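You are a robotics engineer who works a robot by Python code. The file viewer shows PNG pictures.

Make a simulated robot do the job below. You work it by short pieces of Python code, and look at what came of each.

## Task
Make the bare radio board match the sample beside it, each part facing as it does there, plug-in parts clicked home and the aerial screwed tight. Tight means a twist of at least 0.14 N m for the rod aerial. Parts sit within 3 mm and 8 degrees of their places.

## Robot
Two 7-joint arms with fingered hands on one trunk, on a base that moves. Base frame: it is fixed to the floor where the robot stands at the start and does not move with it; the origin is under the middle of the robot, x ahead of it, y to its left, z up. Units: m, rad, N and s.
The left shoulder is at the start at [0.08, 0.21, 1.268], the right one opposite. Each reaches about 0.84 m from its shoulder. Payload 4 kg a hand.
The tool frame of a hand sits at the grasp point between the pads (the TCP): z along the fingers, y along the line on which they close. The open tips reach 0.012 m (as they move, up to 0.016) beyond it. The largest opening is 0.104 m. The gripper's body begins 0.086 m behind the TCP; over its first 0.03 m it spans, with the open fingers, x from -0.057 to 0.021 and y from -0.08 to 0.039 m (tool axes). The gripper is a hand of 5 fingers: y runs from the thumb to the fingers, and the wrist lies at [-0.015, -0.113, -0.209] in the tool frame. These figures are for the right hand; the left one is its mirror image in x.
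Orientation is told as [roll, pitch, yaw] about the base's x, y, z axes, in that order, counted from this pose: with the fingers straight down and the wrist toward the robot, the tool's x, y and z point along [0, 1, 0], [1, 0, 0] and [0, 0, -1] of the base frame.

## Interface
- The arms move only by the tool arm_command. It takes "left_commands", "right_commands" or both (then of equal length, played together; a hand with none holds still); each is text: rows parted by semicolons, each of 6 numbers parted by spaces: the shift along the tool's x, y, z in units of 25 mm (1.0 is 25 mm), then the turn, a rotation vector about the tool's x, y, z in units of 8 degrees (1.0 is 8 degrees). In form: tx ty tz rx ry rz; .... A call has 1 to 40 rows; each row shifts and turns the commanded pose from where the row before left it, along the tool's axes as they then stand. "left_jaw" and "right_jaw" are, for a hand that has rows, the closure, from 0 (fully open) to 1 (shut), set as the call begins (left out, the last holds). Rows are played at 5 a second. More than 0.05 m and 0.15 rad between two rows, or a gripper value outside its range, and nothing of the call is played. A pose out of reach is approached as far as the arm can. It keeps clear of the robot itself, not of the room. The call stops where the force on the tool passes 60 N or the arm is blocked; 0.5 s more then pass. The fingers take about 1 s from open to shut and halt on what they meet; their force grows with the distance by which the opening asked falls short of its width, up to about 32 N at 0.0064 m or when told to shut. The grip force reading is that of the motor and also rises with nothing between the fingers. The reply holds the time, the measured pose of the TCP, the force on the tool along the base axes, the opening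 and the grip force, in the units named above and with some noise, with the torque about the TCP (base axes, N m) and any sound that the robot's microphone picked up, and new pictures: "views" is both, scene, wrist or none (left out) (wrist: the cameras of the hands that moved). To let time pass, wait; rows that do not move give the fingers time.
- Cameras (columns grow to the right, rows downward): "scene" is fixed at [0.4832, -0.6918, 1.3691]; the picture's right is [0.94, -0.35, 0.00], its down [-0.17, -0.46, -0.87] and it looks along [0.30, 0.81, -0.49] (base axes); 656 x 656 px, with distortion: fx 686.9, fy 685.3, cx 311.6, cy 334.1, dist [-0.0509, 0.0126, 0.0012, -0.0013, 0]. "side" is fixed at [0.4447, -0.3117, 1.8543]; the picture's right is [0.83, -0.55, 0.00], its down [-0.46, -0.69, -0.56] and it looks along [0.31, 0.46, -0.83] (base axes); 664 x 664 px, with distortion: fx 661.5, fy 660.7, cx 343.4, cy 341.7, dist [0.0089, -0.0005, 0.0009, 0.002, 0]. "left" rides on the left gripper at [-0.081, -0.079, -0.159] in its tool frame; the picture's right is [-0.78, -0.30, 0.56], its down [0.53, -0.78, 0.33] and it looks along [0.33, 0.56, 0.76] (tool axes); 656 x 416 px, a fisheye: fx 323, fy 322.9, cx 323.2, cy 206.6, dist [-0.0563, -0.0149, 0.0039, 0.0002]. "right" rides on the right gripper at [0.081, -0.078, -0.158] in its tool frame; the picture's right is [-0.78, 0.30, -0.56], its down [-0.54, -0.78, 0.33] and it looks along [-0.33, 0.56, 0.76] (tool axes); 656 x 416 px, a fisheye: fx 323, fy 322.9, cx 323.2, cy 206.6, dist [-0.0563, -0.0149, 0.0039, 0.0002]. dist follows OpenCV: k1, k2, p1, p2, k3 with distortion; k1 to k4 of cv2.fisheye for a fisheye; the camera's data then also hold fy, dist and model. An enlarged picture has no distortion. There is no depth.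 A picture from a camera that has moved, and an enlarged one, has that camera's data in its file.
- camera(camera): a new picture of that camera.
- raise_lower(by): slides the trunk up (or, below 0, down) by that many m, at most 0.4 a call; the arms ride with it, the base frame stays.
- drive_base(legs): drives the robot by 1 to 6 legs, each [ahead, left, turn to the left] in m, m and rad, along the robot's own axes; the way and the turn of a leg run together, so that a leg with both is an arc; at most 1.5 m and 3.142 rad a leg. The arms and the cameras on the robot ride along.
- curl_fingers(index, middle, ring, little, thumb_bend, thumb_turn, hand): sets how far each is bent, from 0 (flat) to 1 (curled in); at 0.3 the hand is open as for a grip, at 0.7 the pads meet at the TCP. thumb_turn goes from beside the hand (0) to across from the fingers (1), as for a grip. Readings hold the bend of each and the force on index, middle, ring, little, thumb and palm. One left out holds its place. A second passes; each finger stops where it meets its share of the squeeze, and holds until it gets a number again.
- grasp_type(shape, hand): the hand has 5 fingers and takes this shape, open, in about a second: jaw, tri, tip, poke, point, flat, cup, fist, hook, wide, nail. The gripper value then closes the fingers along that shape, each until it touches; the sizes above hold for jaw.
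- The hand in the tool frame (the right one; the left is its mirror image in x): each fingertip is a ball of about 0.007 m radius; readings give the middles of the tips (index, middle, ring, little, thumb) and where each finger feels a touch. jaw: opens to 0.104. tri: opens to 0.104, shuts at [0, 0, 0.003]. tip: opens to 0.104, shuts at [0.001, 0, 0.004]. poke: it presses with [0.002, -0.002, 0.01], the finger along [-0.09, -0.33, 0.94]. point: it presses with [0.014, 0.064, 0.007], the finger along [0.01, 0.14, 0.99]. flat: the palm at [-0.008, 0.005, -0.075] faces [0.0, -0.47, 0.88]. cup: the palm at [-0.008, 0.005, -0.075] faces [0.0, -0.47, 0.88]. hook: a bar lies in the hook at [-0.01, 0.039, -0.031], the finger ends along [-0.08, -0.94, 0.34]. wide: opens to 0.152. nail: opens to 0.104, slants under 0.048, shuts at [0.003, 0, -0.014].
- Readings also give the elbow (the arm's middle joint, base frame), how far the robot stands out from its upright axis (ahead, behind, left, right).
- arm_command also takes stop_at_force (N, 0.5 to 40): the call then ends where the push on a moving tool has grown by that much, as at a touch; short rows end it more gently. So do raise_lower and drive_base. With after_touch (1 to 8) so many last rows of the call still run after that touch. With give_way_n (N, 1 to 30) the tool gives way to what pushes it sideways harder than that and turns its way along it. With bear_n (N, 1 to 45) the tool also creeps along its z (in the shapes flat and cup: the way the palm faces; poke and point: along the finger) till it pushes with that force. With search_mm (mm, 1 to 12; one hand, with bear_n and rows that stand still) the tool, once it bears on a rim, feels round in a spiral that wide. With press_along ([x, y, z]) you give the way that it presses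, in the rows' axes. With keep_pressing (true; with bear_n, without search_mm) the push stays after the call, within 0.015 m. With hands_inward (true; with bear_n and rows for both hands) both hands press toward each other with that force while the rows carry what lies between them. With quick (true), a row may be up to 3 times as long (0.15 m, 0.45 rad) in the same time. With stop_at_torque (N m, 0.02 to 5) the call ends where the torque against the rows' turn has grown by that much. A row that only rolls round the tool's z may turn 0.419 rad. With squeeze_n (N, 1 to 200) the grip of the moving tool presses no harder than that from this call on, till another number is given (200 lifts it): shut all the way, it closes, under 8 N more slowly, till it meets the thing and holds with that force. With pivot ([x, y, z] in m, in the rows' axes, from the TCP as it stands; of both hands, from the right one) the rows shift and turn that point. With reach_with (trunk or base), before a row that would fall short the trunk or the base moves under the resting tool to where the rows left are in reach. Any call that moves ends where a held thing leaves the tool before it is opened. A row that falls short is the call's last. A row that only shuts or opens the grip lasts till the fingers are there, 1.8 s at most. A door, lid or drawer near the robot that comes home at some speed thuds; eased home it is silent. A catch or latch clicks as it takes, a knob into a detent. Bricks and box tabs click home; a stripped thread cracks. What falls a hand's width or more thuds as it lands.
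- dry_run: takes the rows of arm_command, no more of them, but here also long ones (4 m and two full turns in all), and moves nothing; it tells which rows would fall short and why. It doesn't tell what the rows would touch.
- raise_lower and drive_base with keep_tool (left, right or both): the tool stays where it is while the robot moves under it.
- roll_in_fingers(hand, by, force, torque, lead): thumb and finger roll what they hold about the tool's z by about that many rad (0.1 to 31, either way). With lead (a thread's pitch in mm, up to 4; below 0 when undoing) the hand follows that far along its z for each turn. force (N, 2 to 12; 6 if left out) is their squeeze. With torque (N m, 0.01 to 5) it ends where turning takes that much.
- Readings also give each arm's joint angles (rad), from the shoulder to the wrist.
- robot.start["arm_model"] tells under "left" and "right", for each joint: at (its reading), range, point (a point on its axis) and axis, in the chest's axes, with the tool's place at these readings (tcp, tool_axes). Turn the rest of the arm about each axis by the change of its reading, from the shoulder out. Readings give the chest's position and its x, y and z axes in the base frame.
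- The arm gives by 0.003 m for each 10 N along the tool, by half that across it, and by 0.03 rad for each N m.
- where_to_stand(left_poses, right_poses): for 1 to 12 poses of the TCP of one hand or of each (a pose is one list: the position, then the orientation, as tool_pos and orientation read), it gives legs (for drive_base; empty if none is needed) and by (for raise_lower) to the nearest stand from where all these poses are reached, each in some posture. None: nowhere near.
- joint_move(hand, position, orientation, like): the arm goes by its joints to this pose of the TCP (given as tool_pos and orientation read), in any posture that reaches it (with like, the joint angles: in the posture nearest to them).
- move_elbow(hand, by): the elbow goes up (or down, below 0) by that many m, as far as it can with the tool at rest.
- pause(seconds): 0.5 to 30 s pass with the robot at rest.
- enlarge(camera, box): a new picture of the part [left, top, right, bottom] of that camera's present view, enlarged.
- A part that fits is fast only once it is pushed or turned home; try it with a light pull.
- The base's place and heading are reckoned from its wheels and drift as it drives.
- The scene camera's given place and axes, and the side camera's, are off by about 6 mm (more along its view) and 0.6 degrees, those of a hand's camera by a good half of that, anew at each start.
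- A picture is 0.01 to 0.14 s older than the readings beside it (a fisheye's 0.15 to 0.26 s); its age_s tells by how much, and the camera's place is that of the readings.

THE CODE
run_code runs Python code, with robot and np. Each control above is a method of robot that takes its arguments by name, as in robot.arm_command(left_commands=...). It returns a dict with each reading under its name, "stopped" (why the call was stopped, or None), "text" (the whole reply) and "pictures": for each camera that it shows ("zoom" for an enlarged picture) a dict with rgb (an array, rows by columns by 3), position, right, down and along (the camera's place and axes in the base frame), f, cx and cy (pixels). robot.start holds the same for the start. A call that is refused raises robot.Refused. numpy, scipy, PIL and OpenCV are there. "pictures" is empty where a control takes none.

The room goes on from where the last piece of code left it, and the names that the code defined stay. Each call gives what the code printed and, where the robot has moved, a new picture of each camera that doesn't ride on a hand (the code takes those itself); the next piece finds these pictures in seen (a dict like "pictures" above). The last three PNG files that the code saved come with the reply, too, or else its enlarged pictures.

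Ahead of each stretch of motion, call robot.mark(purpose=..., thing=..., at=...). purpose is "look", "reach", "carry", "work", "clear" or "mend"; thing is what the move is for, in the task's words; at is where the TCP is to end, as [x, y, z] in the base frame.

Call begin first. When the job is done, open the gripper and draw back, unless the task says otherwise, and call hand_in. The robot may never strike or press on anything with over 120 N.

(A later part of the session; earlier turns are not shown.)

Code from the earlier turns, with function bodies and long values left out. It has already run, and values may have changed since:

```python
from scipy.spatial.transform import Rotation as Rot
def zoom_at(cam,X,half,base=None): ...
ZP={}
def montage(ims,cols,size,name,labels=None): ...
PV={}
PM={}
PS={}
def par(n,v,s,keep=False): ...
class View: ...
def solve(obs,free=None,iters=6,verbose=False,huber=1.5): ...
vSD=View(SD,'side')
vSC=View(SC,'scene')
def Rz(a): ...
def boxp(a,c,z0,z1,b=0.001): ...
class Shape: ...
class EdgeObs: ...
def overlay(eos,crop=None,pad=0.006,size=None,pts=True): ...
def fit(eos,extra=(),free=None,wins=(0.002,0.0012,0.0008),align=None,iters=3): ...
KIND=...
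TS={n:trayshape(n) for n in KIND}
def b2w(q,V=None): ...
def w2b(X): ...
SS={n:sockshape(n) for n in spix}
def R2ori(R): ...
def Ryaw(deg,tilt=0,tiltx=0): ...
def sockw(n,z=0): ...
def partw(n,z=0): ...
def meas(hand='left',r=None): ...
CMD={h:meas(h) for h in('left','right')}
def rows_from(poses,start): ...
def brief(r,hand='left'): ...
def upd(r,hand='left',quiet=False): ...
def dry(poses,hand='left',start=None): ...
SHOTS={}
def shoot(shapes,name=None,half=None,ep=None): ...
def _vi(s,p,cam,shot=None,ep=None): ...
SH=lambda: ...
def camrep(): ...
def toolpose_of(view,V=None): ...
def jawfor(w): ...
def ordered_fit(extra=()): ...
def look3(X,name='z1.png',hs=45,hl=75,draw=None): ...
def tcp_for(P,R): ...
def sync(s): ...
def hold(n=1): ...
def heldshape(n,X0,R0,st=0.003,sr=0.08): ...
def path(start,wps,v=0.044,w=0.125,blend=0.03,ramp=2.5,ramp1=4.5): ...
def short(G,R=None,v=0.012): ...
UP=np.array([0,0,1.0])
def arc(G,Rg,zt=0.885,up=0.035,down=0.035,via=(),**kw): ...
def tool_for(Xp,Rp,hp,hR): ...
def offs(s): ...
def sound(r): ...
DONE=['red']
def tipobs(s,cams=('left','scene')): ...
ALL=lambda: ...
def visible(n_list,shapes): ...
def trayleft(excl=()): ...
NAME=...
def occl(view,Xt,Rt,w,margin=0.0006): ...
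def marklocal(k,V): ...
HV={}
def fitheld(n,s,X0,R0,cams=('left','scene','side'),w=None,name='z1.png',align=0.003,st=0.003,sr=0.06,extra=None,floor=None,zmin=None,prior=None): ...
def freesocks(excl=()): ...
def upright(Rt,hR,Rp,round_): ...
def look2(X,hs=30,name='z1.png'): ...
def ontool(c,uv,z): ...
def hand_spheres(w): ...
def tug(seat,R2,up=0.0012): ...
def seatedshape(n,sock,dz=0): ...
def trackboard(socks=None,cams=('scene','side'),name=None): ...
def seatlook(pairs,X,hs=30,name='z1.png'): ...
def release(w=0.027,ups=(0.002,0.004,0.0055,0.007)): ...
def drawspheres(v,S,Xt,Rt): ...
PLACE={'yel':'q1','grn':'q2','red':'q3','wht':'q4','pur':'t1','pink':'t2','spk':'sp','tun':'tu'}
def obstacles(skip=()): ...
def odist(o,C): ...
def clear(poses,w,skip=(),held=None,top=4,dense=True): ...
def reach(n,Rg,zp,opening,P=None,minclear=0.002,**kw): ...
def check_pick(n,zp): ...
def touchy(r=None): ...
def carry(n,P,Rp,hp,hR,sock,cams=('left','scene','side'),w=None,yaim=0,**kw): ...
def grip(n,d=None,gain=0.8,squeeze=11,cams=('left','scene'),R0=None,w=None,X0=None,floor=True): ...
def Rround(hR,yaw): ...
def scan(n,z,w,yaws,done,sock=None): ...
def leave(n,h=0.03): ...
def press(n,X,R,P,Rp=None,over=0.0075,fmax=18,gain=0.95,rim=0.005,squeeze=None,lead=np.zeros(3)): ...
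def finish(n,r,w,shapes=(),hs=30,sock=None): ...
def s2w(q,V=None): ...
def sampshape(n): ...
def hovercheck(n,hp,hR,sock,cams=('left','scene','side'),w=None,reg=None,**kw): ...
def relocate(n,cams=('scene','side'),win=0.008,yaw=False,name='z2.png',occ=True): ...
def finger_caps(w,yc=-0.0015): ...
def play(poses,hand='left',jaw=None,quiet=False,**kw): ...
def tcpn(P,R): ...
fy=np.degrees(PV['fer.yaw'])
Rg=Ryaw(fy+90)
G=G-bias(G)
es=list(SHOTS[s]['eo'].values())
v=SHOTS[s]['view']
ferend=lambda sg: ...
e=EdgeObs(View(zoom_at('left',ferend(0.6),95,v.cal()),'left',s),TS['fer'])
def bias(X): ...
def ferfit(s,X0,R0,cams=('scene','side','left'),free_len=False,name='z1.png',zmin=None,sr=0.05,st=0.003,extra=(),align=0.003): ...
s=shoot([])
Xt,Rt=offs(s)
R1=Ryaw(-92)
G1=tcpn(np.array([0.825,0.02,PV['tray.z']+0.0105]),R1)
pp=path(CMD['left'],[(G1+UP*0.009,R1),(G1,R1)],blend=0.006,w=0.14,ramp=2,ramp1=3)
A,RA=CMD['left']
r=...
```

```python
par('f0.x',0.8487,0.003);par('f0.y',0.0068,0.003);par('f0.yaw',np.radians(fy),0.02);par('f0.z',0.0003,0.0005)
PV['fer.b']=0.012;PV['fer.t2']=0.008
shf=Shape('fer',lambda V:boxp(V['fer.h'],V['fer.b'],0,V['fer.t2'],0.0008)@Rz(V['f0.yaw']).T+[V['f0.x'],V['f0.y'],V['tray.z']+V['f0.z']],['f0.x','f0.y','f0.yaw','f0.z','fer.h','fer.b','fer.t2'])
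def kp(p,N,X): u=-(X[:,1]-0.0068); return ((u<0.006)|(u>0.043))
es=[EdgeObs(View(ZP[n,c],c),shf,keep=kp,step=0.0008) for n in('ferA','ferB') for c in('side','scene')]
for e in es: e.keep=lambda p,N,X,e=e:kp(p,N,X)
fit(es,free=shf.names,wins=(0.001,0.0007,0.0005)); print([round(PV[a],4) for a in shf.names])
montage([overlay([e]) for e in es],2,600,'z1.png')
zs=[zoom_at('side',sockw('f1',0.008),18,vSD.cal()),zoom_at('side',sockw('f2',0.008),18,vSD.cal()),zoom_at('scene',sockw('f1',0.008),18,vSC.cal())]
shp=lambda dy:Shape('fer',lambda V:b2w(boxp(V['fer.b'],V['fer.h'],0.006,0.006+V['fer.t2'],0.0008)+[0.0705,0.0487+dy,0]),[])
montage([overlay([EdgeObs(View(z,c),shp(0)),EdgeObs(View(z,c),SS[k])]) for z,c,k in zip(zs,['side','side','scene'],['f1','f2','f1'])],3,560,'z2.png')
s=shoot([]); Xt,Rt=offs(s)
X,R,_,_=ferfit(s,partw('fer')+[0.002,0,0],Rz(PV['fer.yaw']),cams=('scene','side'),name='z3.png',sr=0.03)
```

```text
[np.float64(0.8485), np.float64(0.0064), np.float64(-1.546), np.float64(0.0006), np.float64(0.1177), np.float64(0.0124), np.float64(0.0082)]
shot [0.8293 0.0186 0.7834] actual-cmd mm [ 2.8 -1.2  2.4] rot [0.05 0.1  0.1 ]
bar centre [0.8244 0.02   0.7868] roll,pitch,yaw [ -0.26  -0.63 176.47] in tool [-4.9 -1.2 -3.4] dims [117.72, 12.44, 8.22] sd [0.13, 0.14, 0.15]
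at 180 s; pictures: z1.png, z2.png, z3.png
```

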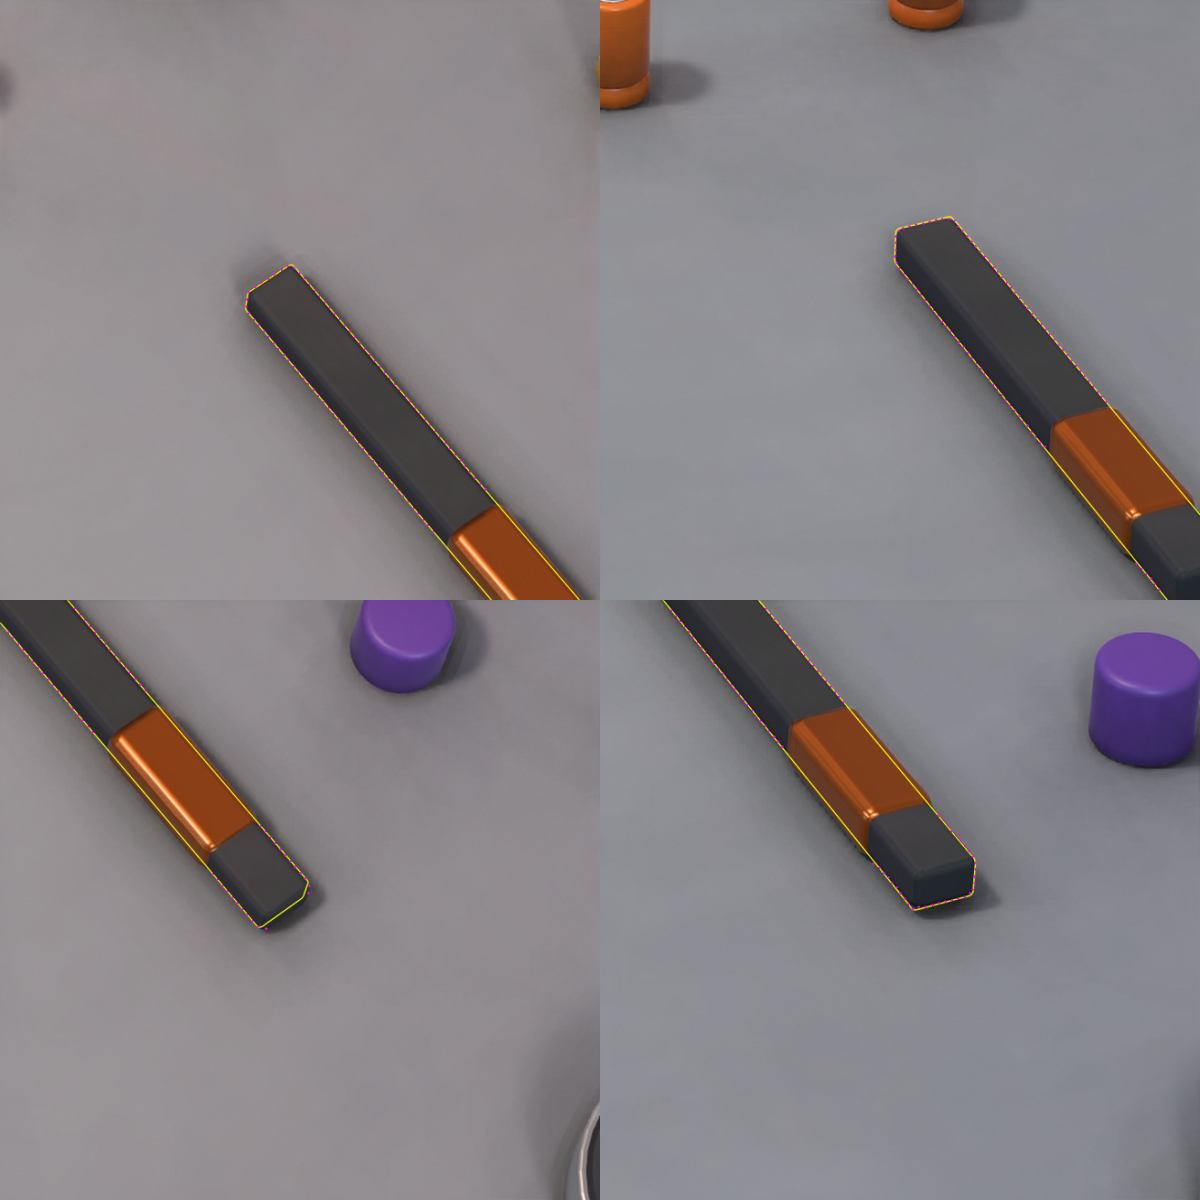

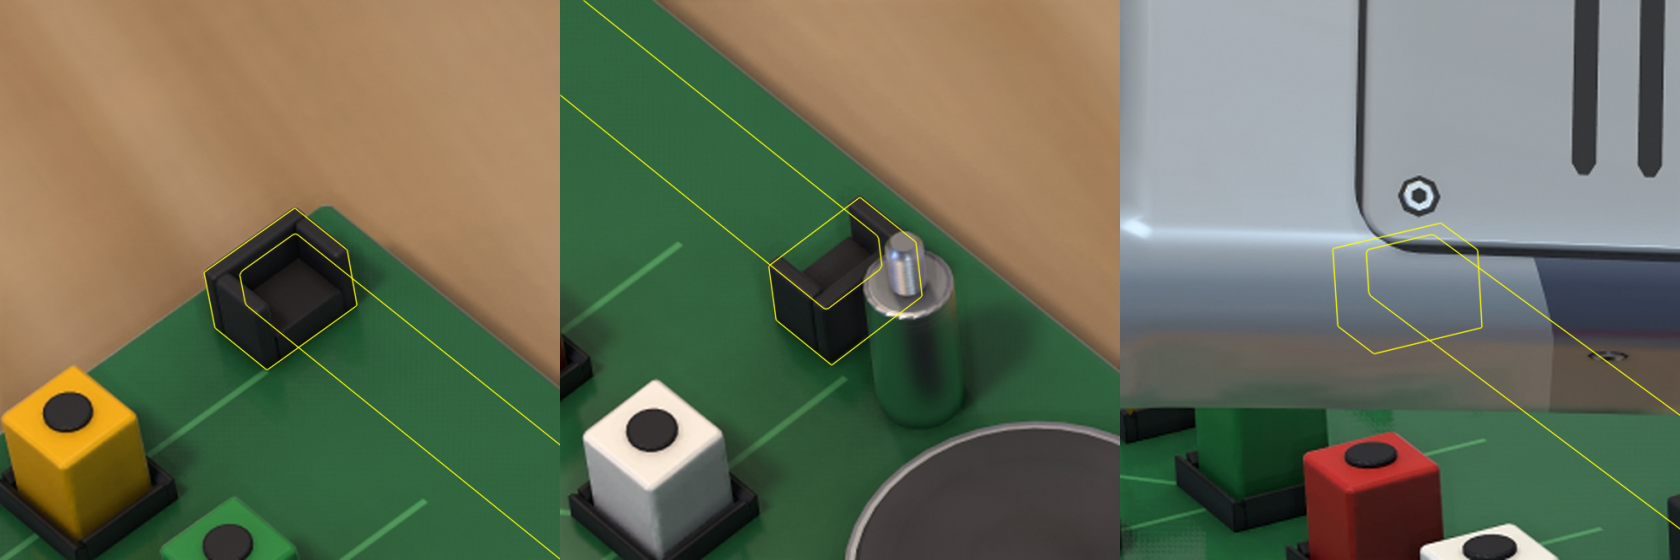

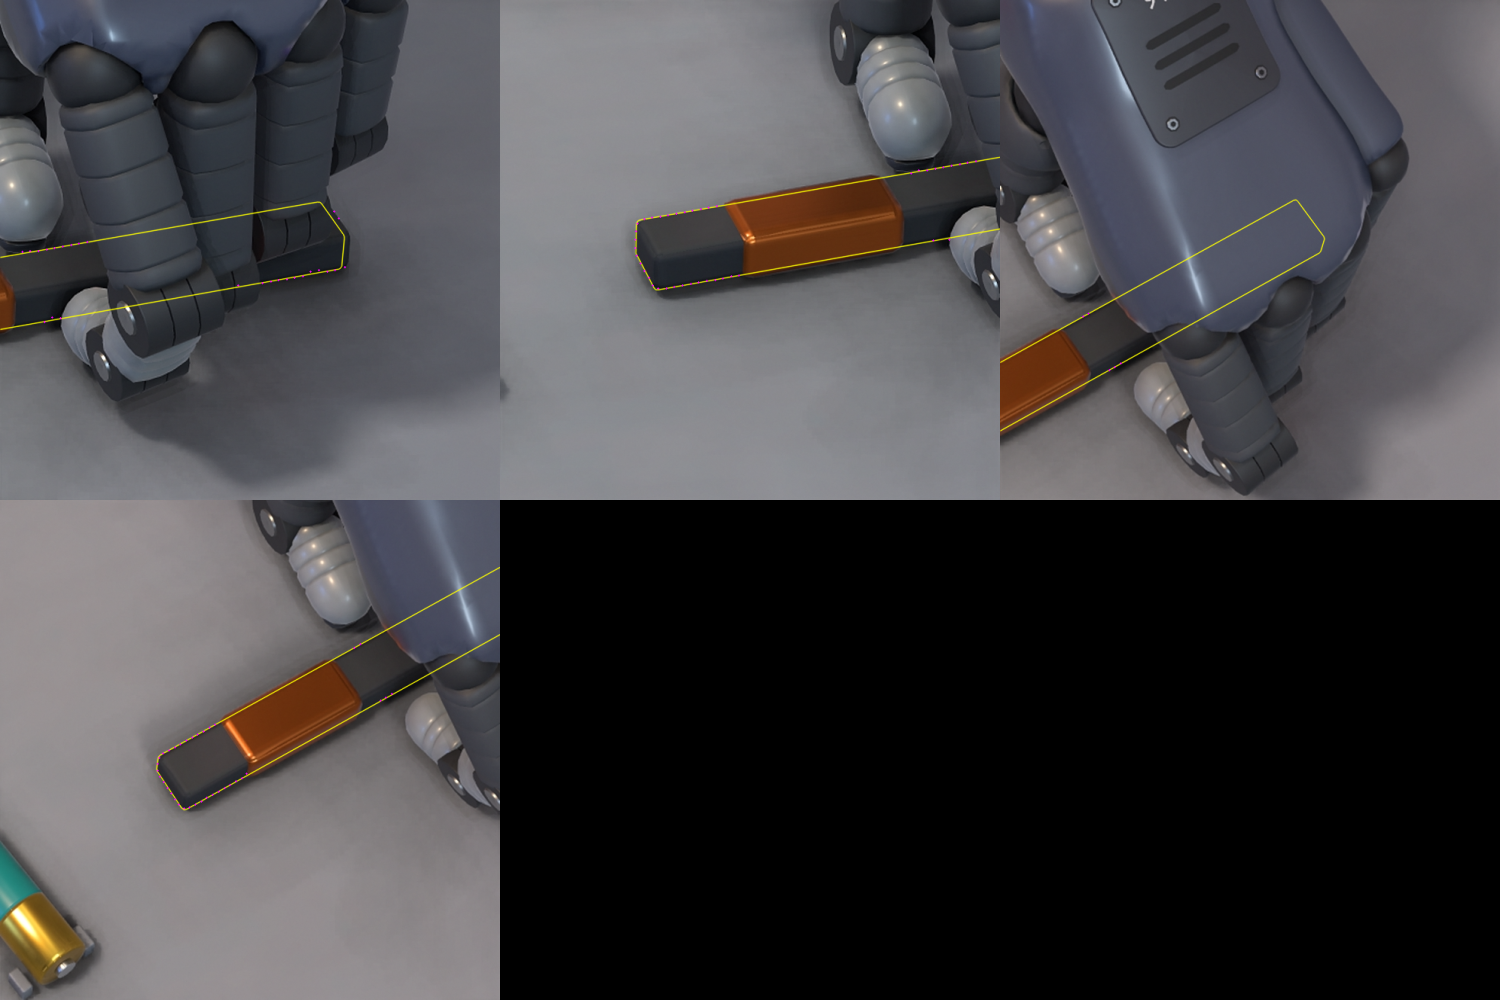

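```python
PV['fer.h']=PM['fer.h']=0.1192; PV['fer.x'],PV['fer.y']=0.8251,0.0200; PV['fer.yaw']=PM['fer.yaw']=np.radians(176.47)
CMD['left']=((Xt+meas()[0])/2-[0.0008,-0.0005,0],CMD['left'][1]); A,RA=CMD['left']
PINN=np.array([-0.0025,-0.0003,-0.0145])
R2=Ryaw(86.47); Pg=partw('fer',0.012)+Rz(PV['fer.yaw'])@[-0.0072,0,0]; G=tcpn(Pg,R2)
top=0.7985
pp=path(CMD['left'],[(np.r_[A[:2],top],RA),(np.r_[(A[:2]+G[:2])/2,top+0.003],Ryaw(-3)),(np.r_[G[:2],top],R2),(G,R2)],v=0.012,w=0.145,blend=0.0015,ramp=1.5,ramp1=2.5); print(len(pp),clear(pp,0.024)); dry(pp)
print([(round(p[2]*1e3),round(np.degrees(R2ori(R)[2]))) for p,R in pp])
```

```text
27 fer 3.4, wall 58.5, bat1 62.2, or1 67.0
every row is in reach
left fingertips at the last pose, as now bent (base frame): [[0.834, 0.038, 0.794], [0.821, 0.016, 0.829], [0.804, 0.014, 0.837], [0.793, 0.013, 0.843], [0.831, -0.001, 0.796]]
[(787, -92), (798, -92), (799, -84), (799, -76), (799, -68), (800, -60), (800, -52), (800, -44), (800, -36), (801, -28), (801, -20), (801, -12), (801, -4), (801, 4), (801, 12), (801, 20), (800, 28), (800, 36), (800, 44), (800, 52), (799, 60), (799, 68), (799, 76), (799, 84), (790, 86), (784, 86), (783, 86)]
at 180 s; pictures: scene, side
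```

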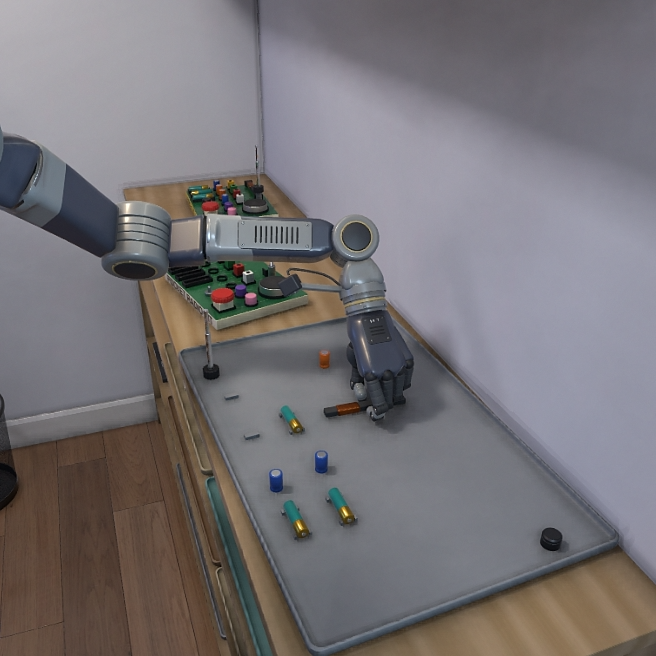

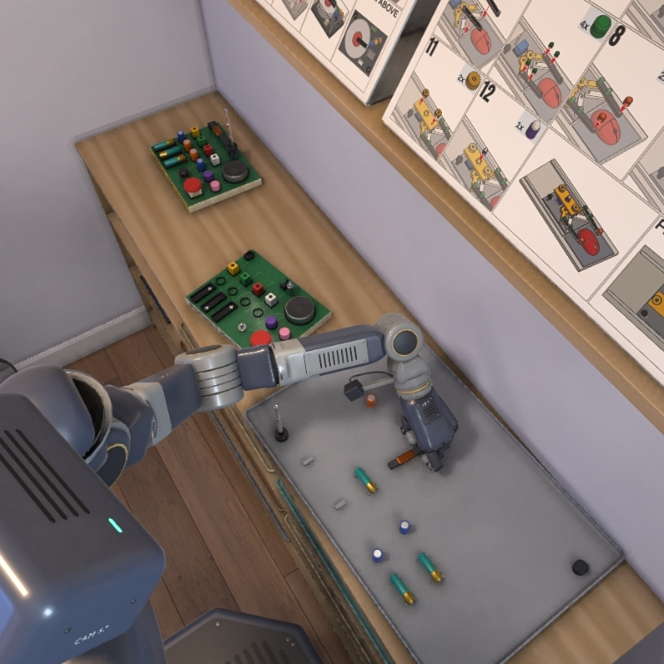

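```python
robot.mark(purpose='reach',thing='ferrite bar',at=(G-UP*0.004).round(4).tolist())
r=play(pp+pp[-1:]); sound(r); print(r['left_elbow'],r['left_joint angles'])
s=shoot(visible(trayleft(['fer']),TS)[:3]); es=list(SHOTS[s]['eo'].values()); print([e.sh.name for e in es])
v=SHOTS[s]['view']; Xt,Rt=toolpose_of(v)
shb=Shape('fer',lambda V:boxp(V['fer.h'],V['fer.b'],0,V['fer.t2'],0.0008)@Rz(V['fer.yaw']).T+partw('fer',0.0003),[])
e=EdgeObs(View(zoom_at('left',ferend(-0.6),95,v.cal()),'left',s),shb,minG=0.6); e.keep=lambda p,N,X:(v.proj(X)[:,0]>345)
es.append(e); SHOTS[s]['eo']['own']=e
fit(es,free=lambda a:a.startswith(s+'.'),align=0.003); Xt,Rt=offs(s)
print('bar in tool',Rt.T@(partw('fer')-Xt)*1e3)
montage([overlay([e]),v.p['rgb']],2,656,'z1.png')
```

```text
{'clock': 185.5, 'stopped': None, 'tool_pos': [0.8301, 0.018, 0.782], 'orientation': [0.0, -0.005, 1.509], 'wrist_force': [1.3, -0.5, -0.5], 'moment': [0.02, 0.01, 0.02], 'width': 0.0233, 'grip_force': 0.0, 'finger forces': [0.1, 0.0, 0.0, 0.1, 0.0, 0.0]}
  extra {"left joints allow a turn about the tool's z of": [4.014, -0.873]}
  >> []
[0.5655, 0.0869, 0.9694] [-0.159, 0.805, -0.627, 0.874, -0.134, -1.901, 2.039]
['or2']
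shot [0.8307 0.0181 0.7825] actual-cmd mm [ 0.9 -1.9 -0.5] rot [ 0.3 -0.  -0.1]
bar in tool [ 5.7234  1.5767 -2.9428]
at 186 s; pictures: scene, side, z1.png
```

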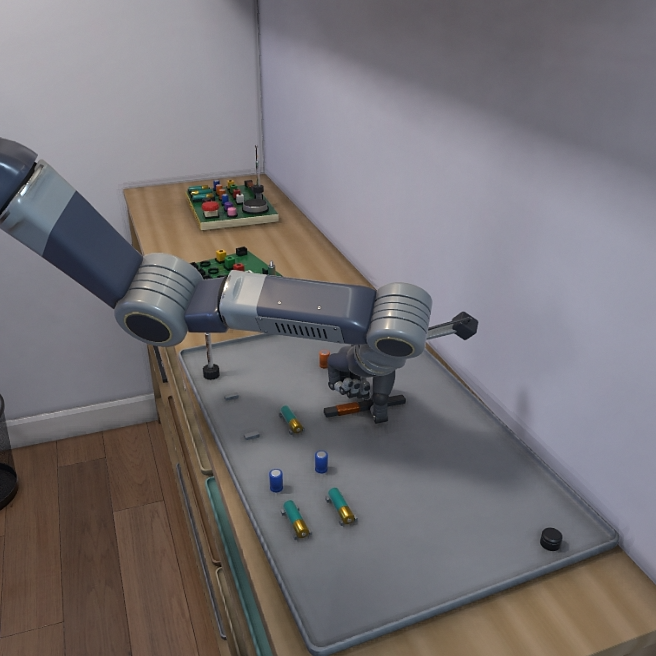

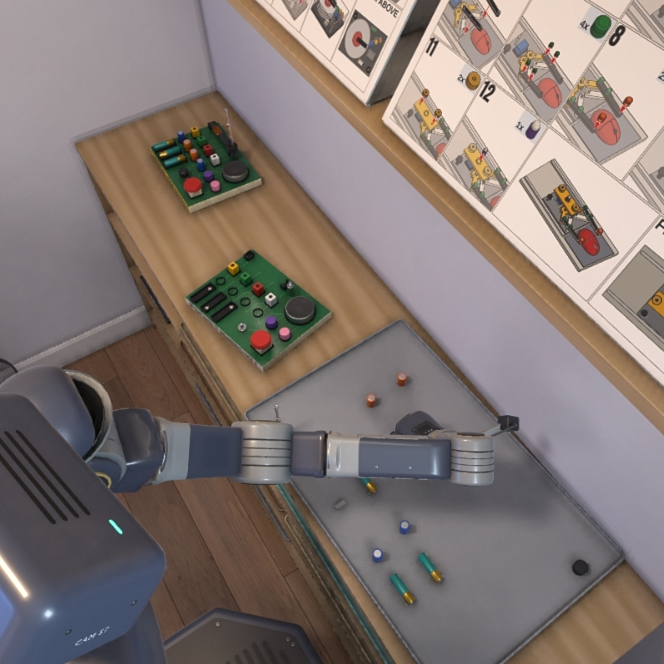

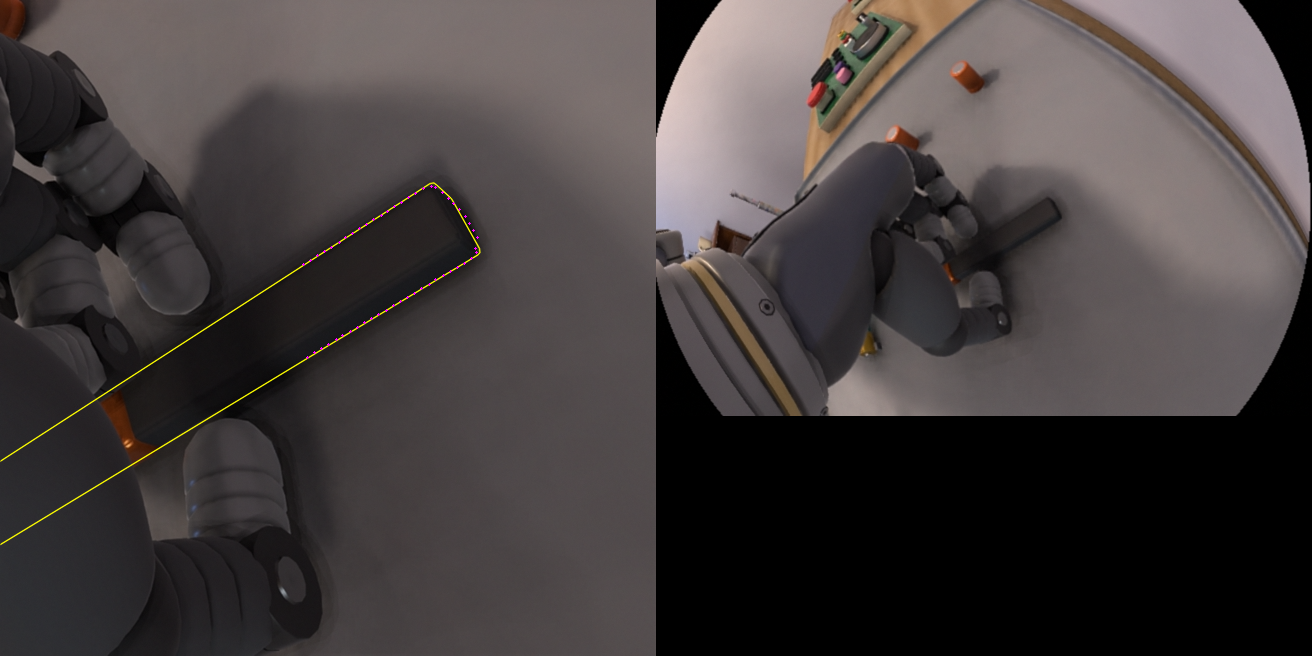

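```python
A,RA=CMD['left']; A=A+RA@np.array([0.0012,0.0013,0])
r=play([(A-UP*x,RA) for x in np.arange(0.0015,0.0076,0.0015)],stop_at_force=2.5,quiet=True); print(r['stopped'],r['left_tool_pos'],r['left_finger forces'])
r=play(hold(2),jaw=1.0,squeeze_n=12,bear_n=3); sound(r); print(r['left_fingertips'][0],r['left_fingertips'][4])
A,RA=CMD['left']
robot.mark(purpose='carry',thing='ferrite bar',at=b2w([0.0705,0.042,-0.001]).round(4).tolist())
r=play([(A+UP*x,RA) for x in(0.004,0.012,0.020)]); sound(r)
def ferfit(s,X0,R0,cams=('scene','side','left'),name='z1.png',zmin=None,sr=0.05,st=0.003,extra=(),align=0.003):
    Xt,Rt=toolpose_of(SHOTS[s]['view']); sh0=heldshape('fer',X0,R0,st,sr); PS['H.r0']=min(sr,0.05)
    def fn(V): X,R=sh0.pose(V); return boxp(V['fer.h'],V['fer.b'],0,V['fer.t2'],0.0008)@R.T+X
    sh=Shape('fer',fn,sh0.names); es=[]; S0=hand_spheres(0.0125)
    for cam in cams:
        base={'left':SHOTS[s]['view'],'scene':vSC,'side':vSD}[cam]; S=S0[S0[:,2]>-0.13] if cam=='left' else S0; C=S[:,:3]@Rt.T+Xt
        for sg in(-1,1):
            c=X0+R0@[sg*0.04,0,0.004]
            if cam=='left' and (Rt.T@(c-Xt))[0]>0: continue
            key=('fer',s,cam,sg)
            if key not in HV: HV[key]=View(zoom_at(cam,c,80 if cam=='left' else 28,base.cal()),cam,s if cam=='left' else None)
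            v=HV[key]; o=v.pose()[1]
            def keep(p,N,X,o=o,sg=sg,C=C,S=S):
                d=X-o; L=np.linalg.norm(d,axis=1); d=d/L[:,None]; t=np.minimum((C-o)@d.T,L[None]-0.004)
                dist=np.linalg.norm(o+t[...,None]*d[None]-C[:,None],axis=-1); u=(X-X0)@R0[:,0]
                return (dist>S[:,3:]-0.001).all(0)&((u<0.006)|(u>0.044))&(u*sg>-0.01)&((X[:,2]>zmin) if zmin else True)
            es.append(EdgeObs(v,sh,keep=keep,step=0.001,minG=0.6))
    ex=[e for k,e in SHOTS[s]['eo'].items() if len(e.I) and e.sh.name!='fer']
    fr=lambda a:a.startswith('H.') or a.startswith(s+'.')
    for e in es: e.align(align); e.robust0=False; e.find(0.0012)
    solve(es+ex,fr,3)
    for e in es: e.robust0=True
    sd=fit(es,ex,free=fr,wins=(0.0012,0.0008,0.0006)); X,R=sh0.pose(PV); Xt,Rt=toolpose_of(SHOTS[s]['view'])
    montage([overlay([e]+[EdgeObs(e.v,x) for x in extra]) for e in es],3,500,name)
    print('bar centre',X,'roll,pitch,yaw',np.degrees(Rot.from_matrix(R).as_euler('xyz')).round(2),'in tool',(Rt.T@(X-Xt)*1e3).round(1),'sd',[float(round(sd[f'H.t{i}']*1e3,2)) for i in range(3)])
    return X,R,Rt.T@(X-Xt),Rt.T@R
s=shoot(visible(trayleft(['fer']),TS)[:2]); fit(list(SHOTS[s]['eo'].values()),free=lambda a:a.startswith(s+'.'),align=0.003); Xt,Rt=offs(s)
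X,R,hp,hR=ferfit(s,Xt+Rt@np.array([0.0045,-0.001,-0.0075]),Rz(PV['fer.yaw']),cams=('scene','left'),sr=0.08)
```

```text
stopped in row 5 (left hand): the force on the tool changed by as much as was asked; the commanded pose now lies on the row's line, as far along as the tool got [0.8295, 0.0203, 0.7774] [0.5, 0.0, 0.0, 0.0, 0.0, 0.0]
{'clock': 189.3, 'stopped': None, 'tool_pos': [0.8298, 0.0204, 0.7773], 'orientation': [-0.001, -0.006, 1.507], 'wrist_force': [0.1, 0.6, 2.4], 'moment': [0.05, -0.02, 0.0], 'width': 0.0086, 'grip_force': 11.9, 'finger forces': [11.9, 0.0, 0.0, 0.1, 10.3, 0.1]}
  extra {'left_mean force': [0.51, -0.14, 3.51], 'left_touch': [[-0.0031, 0.0076, -0.0116], None, None, None, [-0.0029, -0.0073, -0.015]], 'right_mean force': [0.03, -0.26, 0.07], "left joints allow a turn about the tool's z of": [4.014, -0.873]}
  >> []
[-0.0027, 0.0106, -0.0144] [-0.0023, -0.0126, -0.0158]
{'clock': 190.3, 'stopped': None, 'tool_pos': [0.8286, 0.022, 0.7976], 'orientation': [0.0, -0.005, 1.509], 'wrist_force': [0.1, 0.0, -0.9], 'moment': [-0.03, -0.01, 0.01], 'width': 0.0081, 'grip_force': 11.7, 'finger forces': [9.3, 0.0, 0.0, 0.0, 10.0, 0.0]}
  extra {'left_touch': [[-0.0019, 0.0059, -0.013], None, None, None, [-0.0022, -0.0068, -0.015]], "left joints allow a turn about the tool's z of": [4.014, -0.873]}
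  >> []
shot [0.8292 0.0203 0.795 ] actual-cmd mm [ 0.5 -1.1 -2.4] rot [ 0.1   0.06 -0.02]
bar centre [0.8241 0.0178 0.8075] roll,pitch,yaw [  7.12  -0.27 179.09] in tool [  4.6  -3.7 -12.6] sd [0.29, 0.59, 0.47]
at 190 s; pictures: scene, side, z1.png
```

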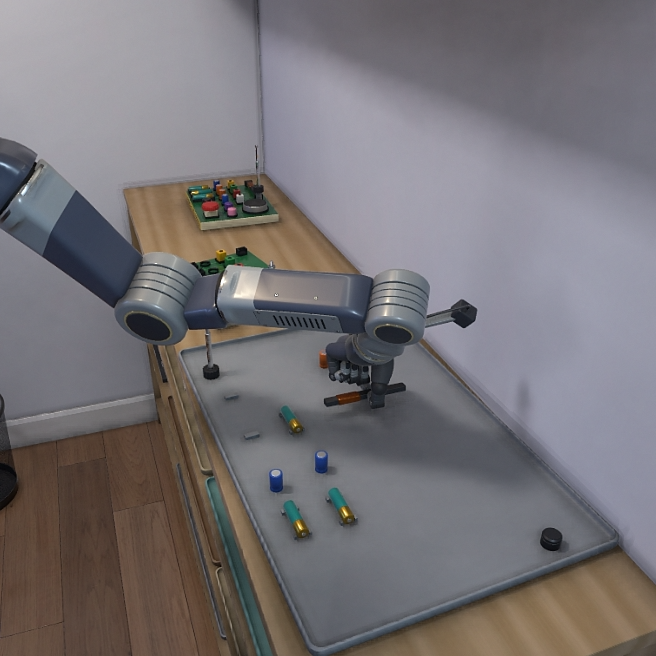

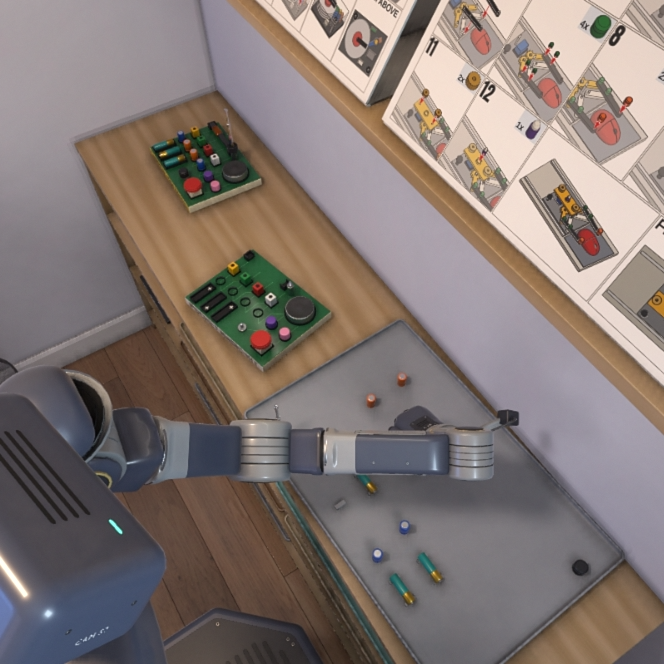

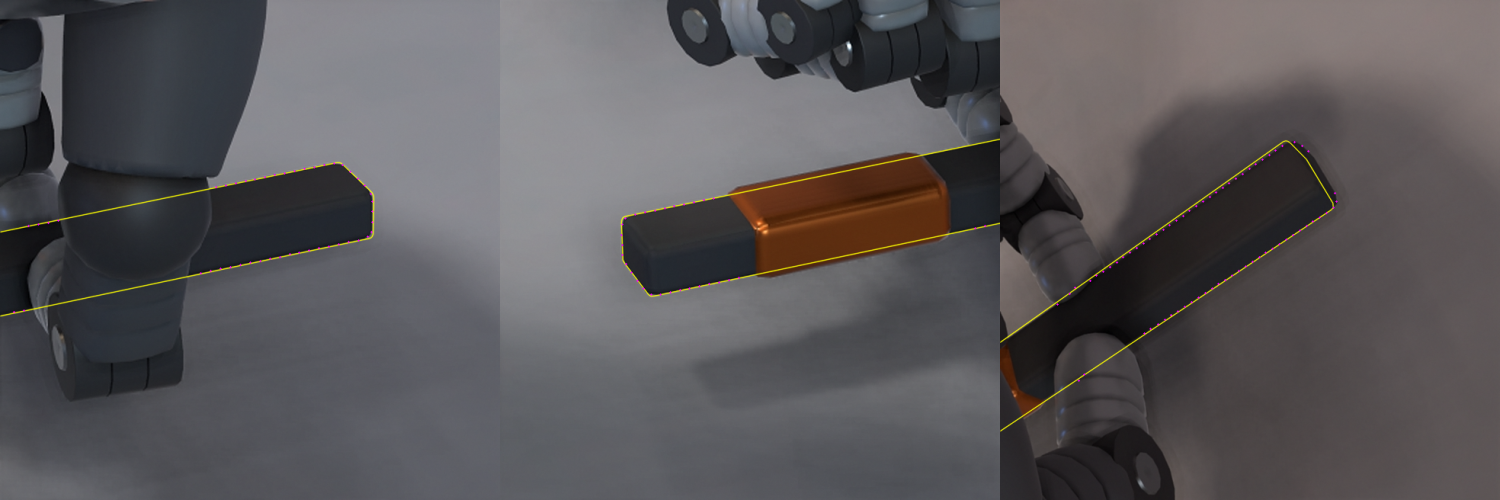

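```python
hp=np.array([0.0047,-0.0007,-0.009]); hR=CMD['left'][1].T@Rz(np.radians(177.3))
CMD['left']=(np.array([0.8289,0.0212,0.7965]),CMD['left'][1]); A,RA=CMD['left']
Rp=Rz(PV['brd.yaw']+np.pi/2); FSEAT=np.array([0.0705,0.0487,0.006])
G,Rg=tool_for(b2w(FSEAT+[0,0,0.015]),Rp,hp,hR); print(G,np.degrees(R2ori(Rg)))
via=[((0.83,0.08,0.865),None),((0.82,0.33,0.875),Rg),((G[0],G[1]-0.02,0.868),Rg)]
pp=arc(G,Rg,via=via,up=0.02,down=0.03)
held=np.array([np.r_[hp+hR@[u,0,0.004],0.0075] for u in np.linspace(-0.053,0.053,15)])
print(len(pp),clear(pp,0.0125,skip=['fer'],held=held,top=6)); dry(pp)
r=play(pp+pp[-1:]); sound(r); print(r['left_elbow'])
def regboard(reg=None):
    shapes=visible(freesocks(),SS)[:3]+visible([k for k in DONE if KIND[k] in('can','tr','cap')],{k:seatedshape(k,PLACE[k]) for k in DONE if k in PLACE})[:3]
    s=shoot(shapes if reg is None else reg); es=list(SHOTS[s]['eo'].values())
    for e in es:
        if e.sh.name in KIND: e.keep=lambda p,N,X:X[:,2]>PV['brd.z']+0.0095; e.minG=0.8
        e.align(0.003); e.find(0.0015); e.robust0=False
    if es:
        solve(es,lambda a:a.startswith(s+'.'),3)
        for e in es: e.robust0=True
        fit(es,free=lambda a:a.startswith(s+'.'),wins=(0.001,0.0007))
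        montage([overlay([e],True,size=220,pad=0.005) for e in es],6,220,'z2.png',[e.sh.name for e in es])
    return s
s=regboard(); Xt,Rt=offs(s)
X,R,hp,hR=ferfit(s,Xt+Rt@hp,Rt@hR,extra=[SS['f1'],SS['f2']],sr=0.08,align=0.005)
print('ends (board mm)',w2b(X+R@[0.0596,0,0])*1e3,w2b(X-R@[0.0596,0,0])*1e3)
```

```text
[0.8086 0.5079 0.8142] [ 0.      0.     10.7661]
20 f1 3.5, f2 3.5, grn 7.2, post 11.0, red 11.2, pin 14.8
every row is in reach
left fingertips at the last pose, as now bent (base frame): [[0.818, 0.506, 0.83], [0.803, 0.515, 0.874], [0.798, 0.531, 0.881], [0.795, 0.543, 0.886], [0.796, 0.502, 0.832]]
{'clock': 195.1, 'stopped': None, 'tool_pos': [0.8068, 0.5076, 0.8158], 'orientation': [0.004, -0.005, 0.19], 'wrist_force': [0.1, -0.2, -0.8], 'moment': [0.02, -0.03, 0.0], 'width': 0.008, 'grip_force': 12.2, 'finger forces': [10.0, 0.0, 0.0, 0.0, 10.1, 0.0]}
  extra {'left_touch': [[-0.0022, 0.0048, -0.0123], None, None, None, [-0.0031, -0.0087, -0.0152]], "left joints allow a turn about the tool's z of": [0.524, -1.92]}
  >> []
[0.457, 0.317, 0.9927]
shot [0.8064 0.5084 0.8149] actual-cmd mm [-2.2  0.5  0.8] rot [ 0.52 -0.07  0.1 ]
bar centre [0.8028 0.5109 0.8243] roll,pitch,yaw [  6.49   0.31 105.77] in tool [ 3.2 -3.  -9.1] sd [0.28, 0.19, 0.28]
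ends (board mm) [ 61.7453 107.5623  21.8102] [ 70.4208 -11.3198  22.4556]
at 195 s; pictures: scene, side, z2.png, z1.png
```

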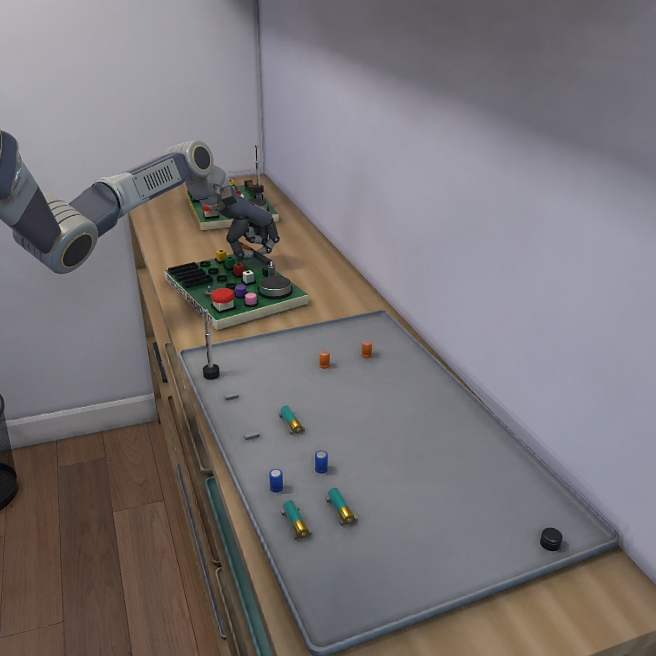

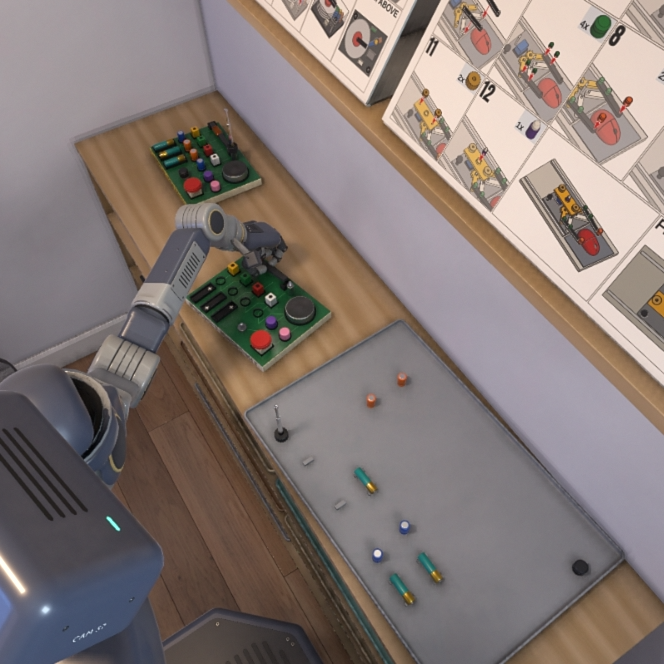

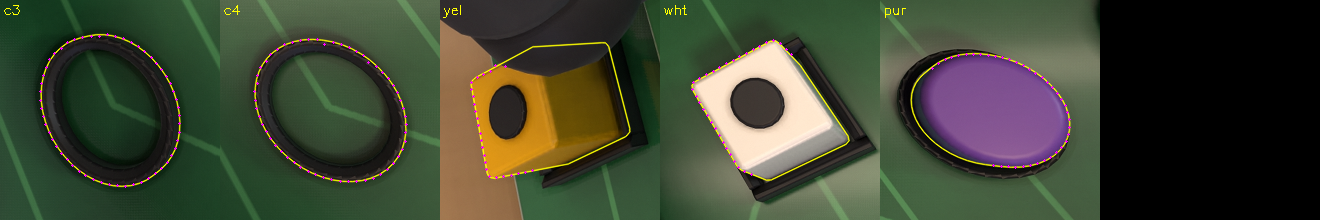

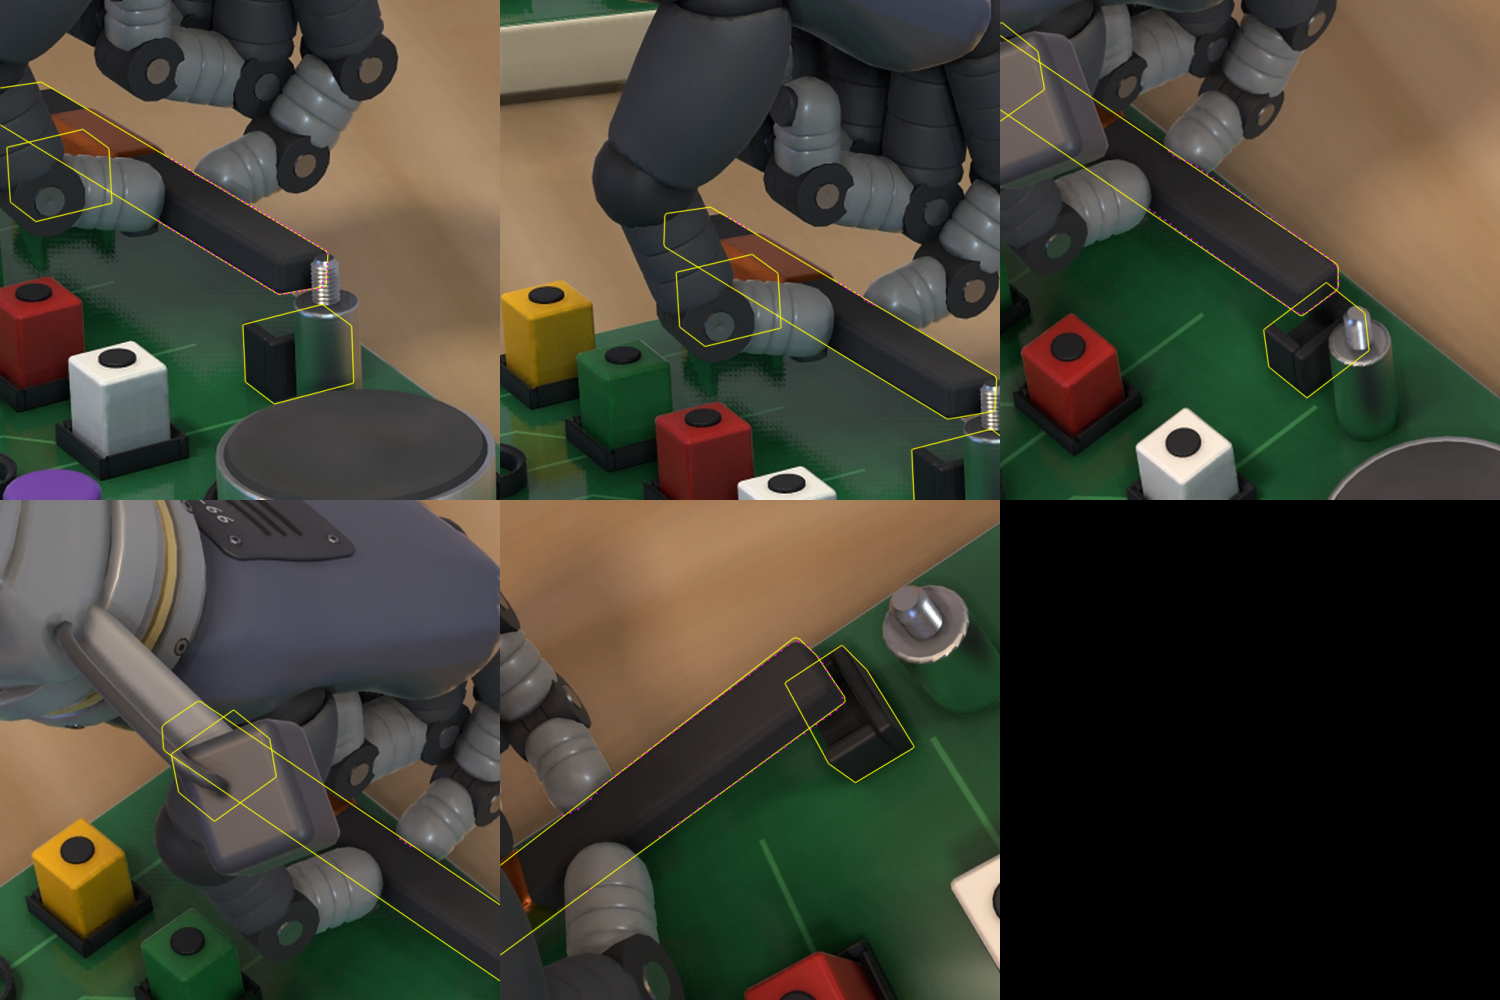

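```python
import inspect
print(np.degrees(PV['brd.yaw']), PV['fer.h'],PV['fer.b'],PV['fer.t2'])
Rt_=Rz(PV['brd.yaw']+np.pi/2)@Rot.from_euler('x',2.5,degrees=True).as_matrix()
Q=Rt_@R.T; print(np.degrees(Rot.from_matrix(Q).as_rotvec()))
Ph=b2w(FSEAT+[0,0,0.0105]); A,RA=CMD['left']
Xt,Rt=toolpose_of(SHOTS[s]['view'])
# tool motion that carries the bar from (X,R) to (Ph,Rt_)
A2=A+(Ph+Q@(Xt-X)-Xt); R2=Q@RA
print(A2-A, clear([(A2,R2),(A2-UP*0.0105,R2)],0.0125,skip=['fer']))
robot.mark(purpose='carry',thing=NAME['fer'],at=A2.round(4).tolist())
r=play(short(A2,R2,v=0.006)+[(A2,R2)]); sound(r)
s=regboard(); Xt,Rt=offs(s)
X,R,hp,hR=ferfit(s,Xt+Rt@hp,Rt@hR,extra=[SS['f1'],SS['f2']])
for sg in(1,-1): print((w2b(X+R@[sg*0.0596,0,0])*1e3).round(1))
```

```text
11.59605070662403 0.1192 0.012438975543180499 0.008219685420718357
[ 1.245  -3.8027 -4.1613]
[ 0.0046  0.0014 -0.0054] grn 0.2, red 9.8, f1 21.3, yel 34.2
{'clock': 196.0, 'stopped': None, 'tool_pos': [0.8122, 0.5091, 0.8096], 'orientation': [0.016, -0.067, 0.119], 'wrist_force': [0.7, -0.8, -1.2], 'moment': [-0.02, 0.0, -0.01], 'width': 0.008, 'grip_force': 11.8, 'finger forces': [10.1, 0.1, 0.0, 0.1, 10.1, 0.0]}
  extra {'left_touch': [[-0.0019, 0.0049, -0.0115], None, None, None, [-0.0029, -0.0081, -0.0149]], "left joints allow a turn about the tool's z of": [0.524, -2.094]}
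  >> []
shot [0.8112 0.5085 0.8115] actual-cmd mm [-2.1 -0.8  2.8] rot [0.17 0.19 0.74]
bar centre [0.8086 0.5116 0.8189] roll,pitch,yaw [  2.93   1.34 100.45] in tool [ 3.5 -1.7 -7.6] sd [0.11, 0.2, 0.15]
[ 73.  107.2  15.4]
[ 70.6 -11.9  18.2]
at 196 s; pictures: scene, side, z2.png, z1.png
```

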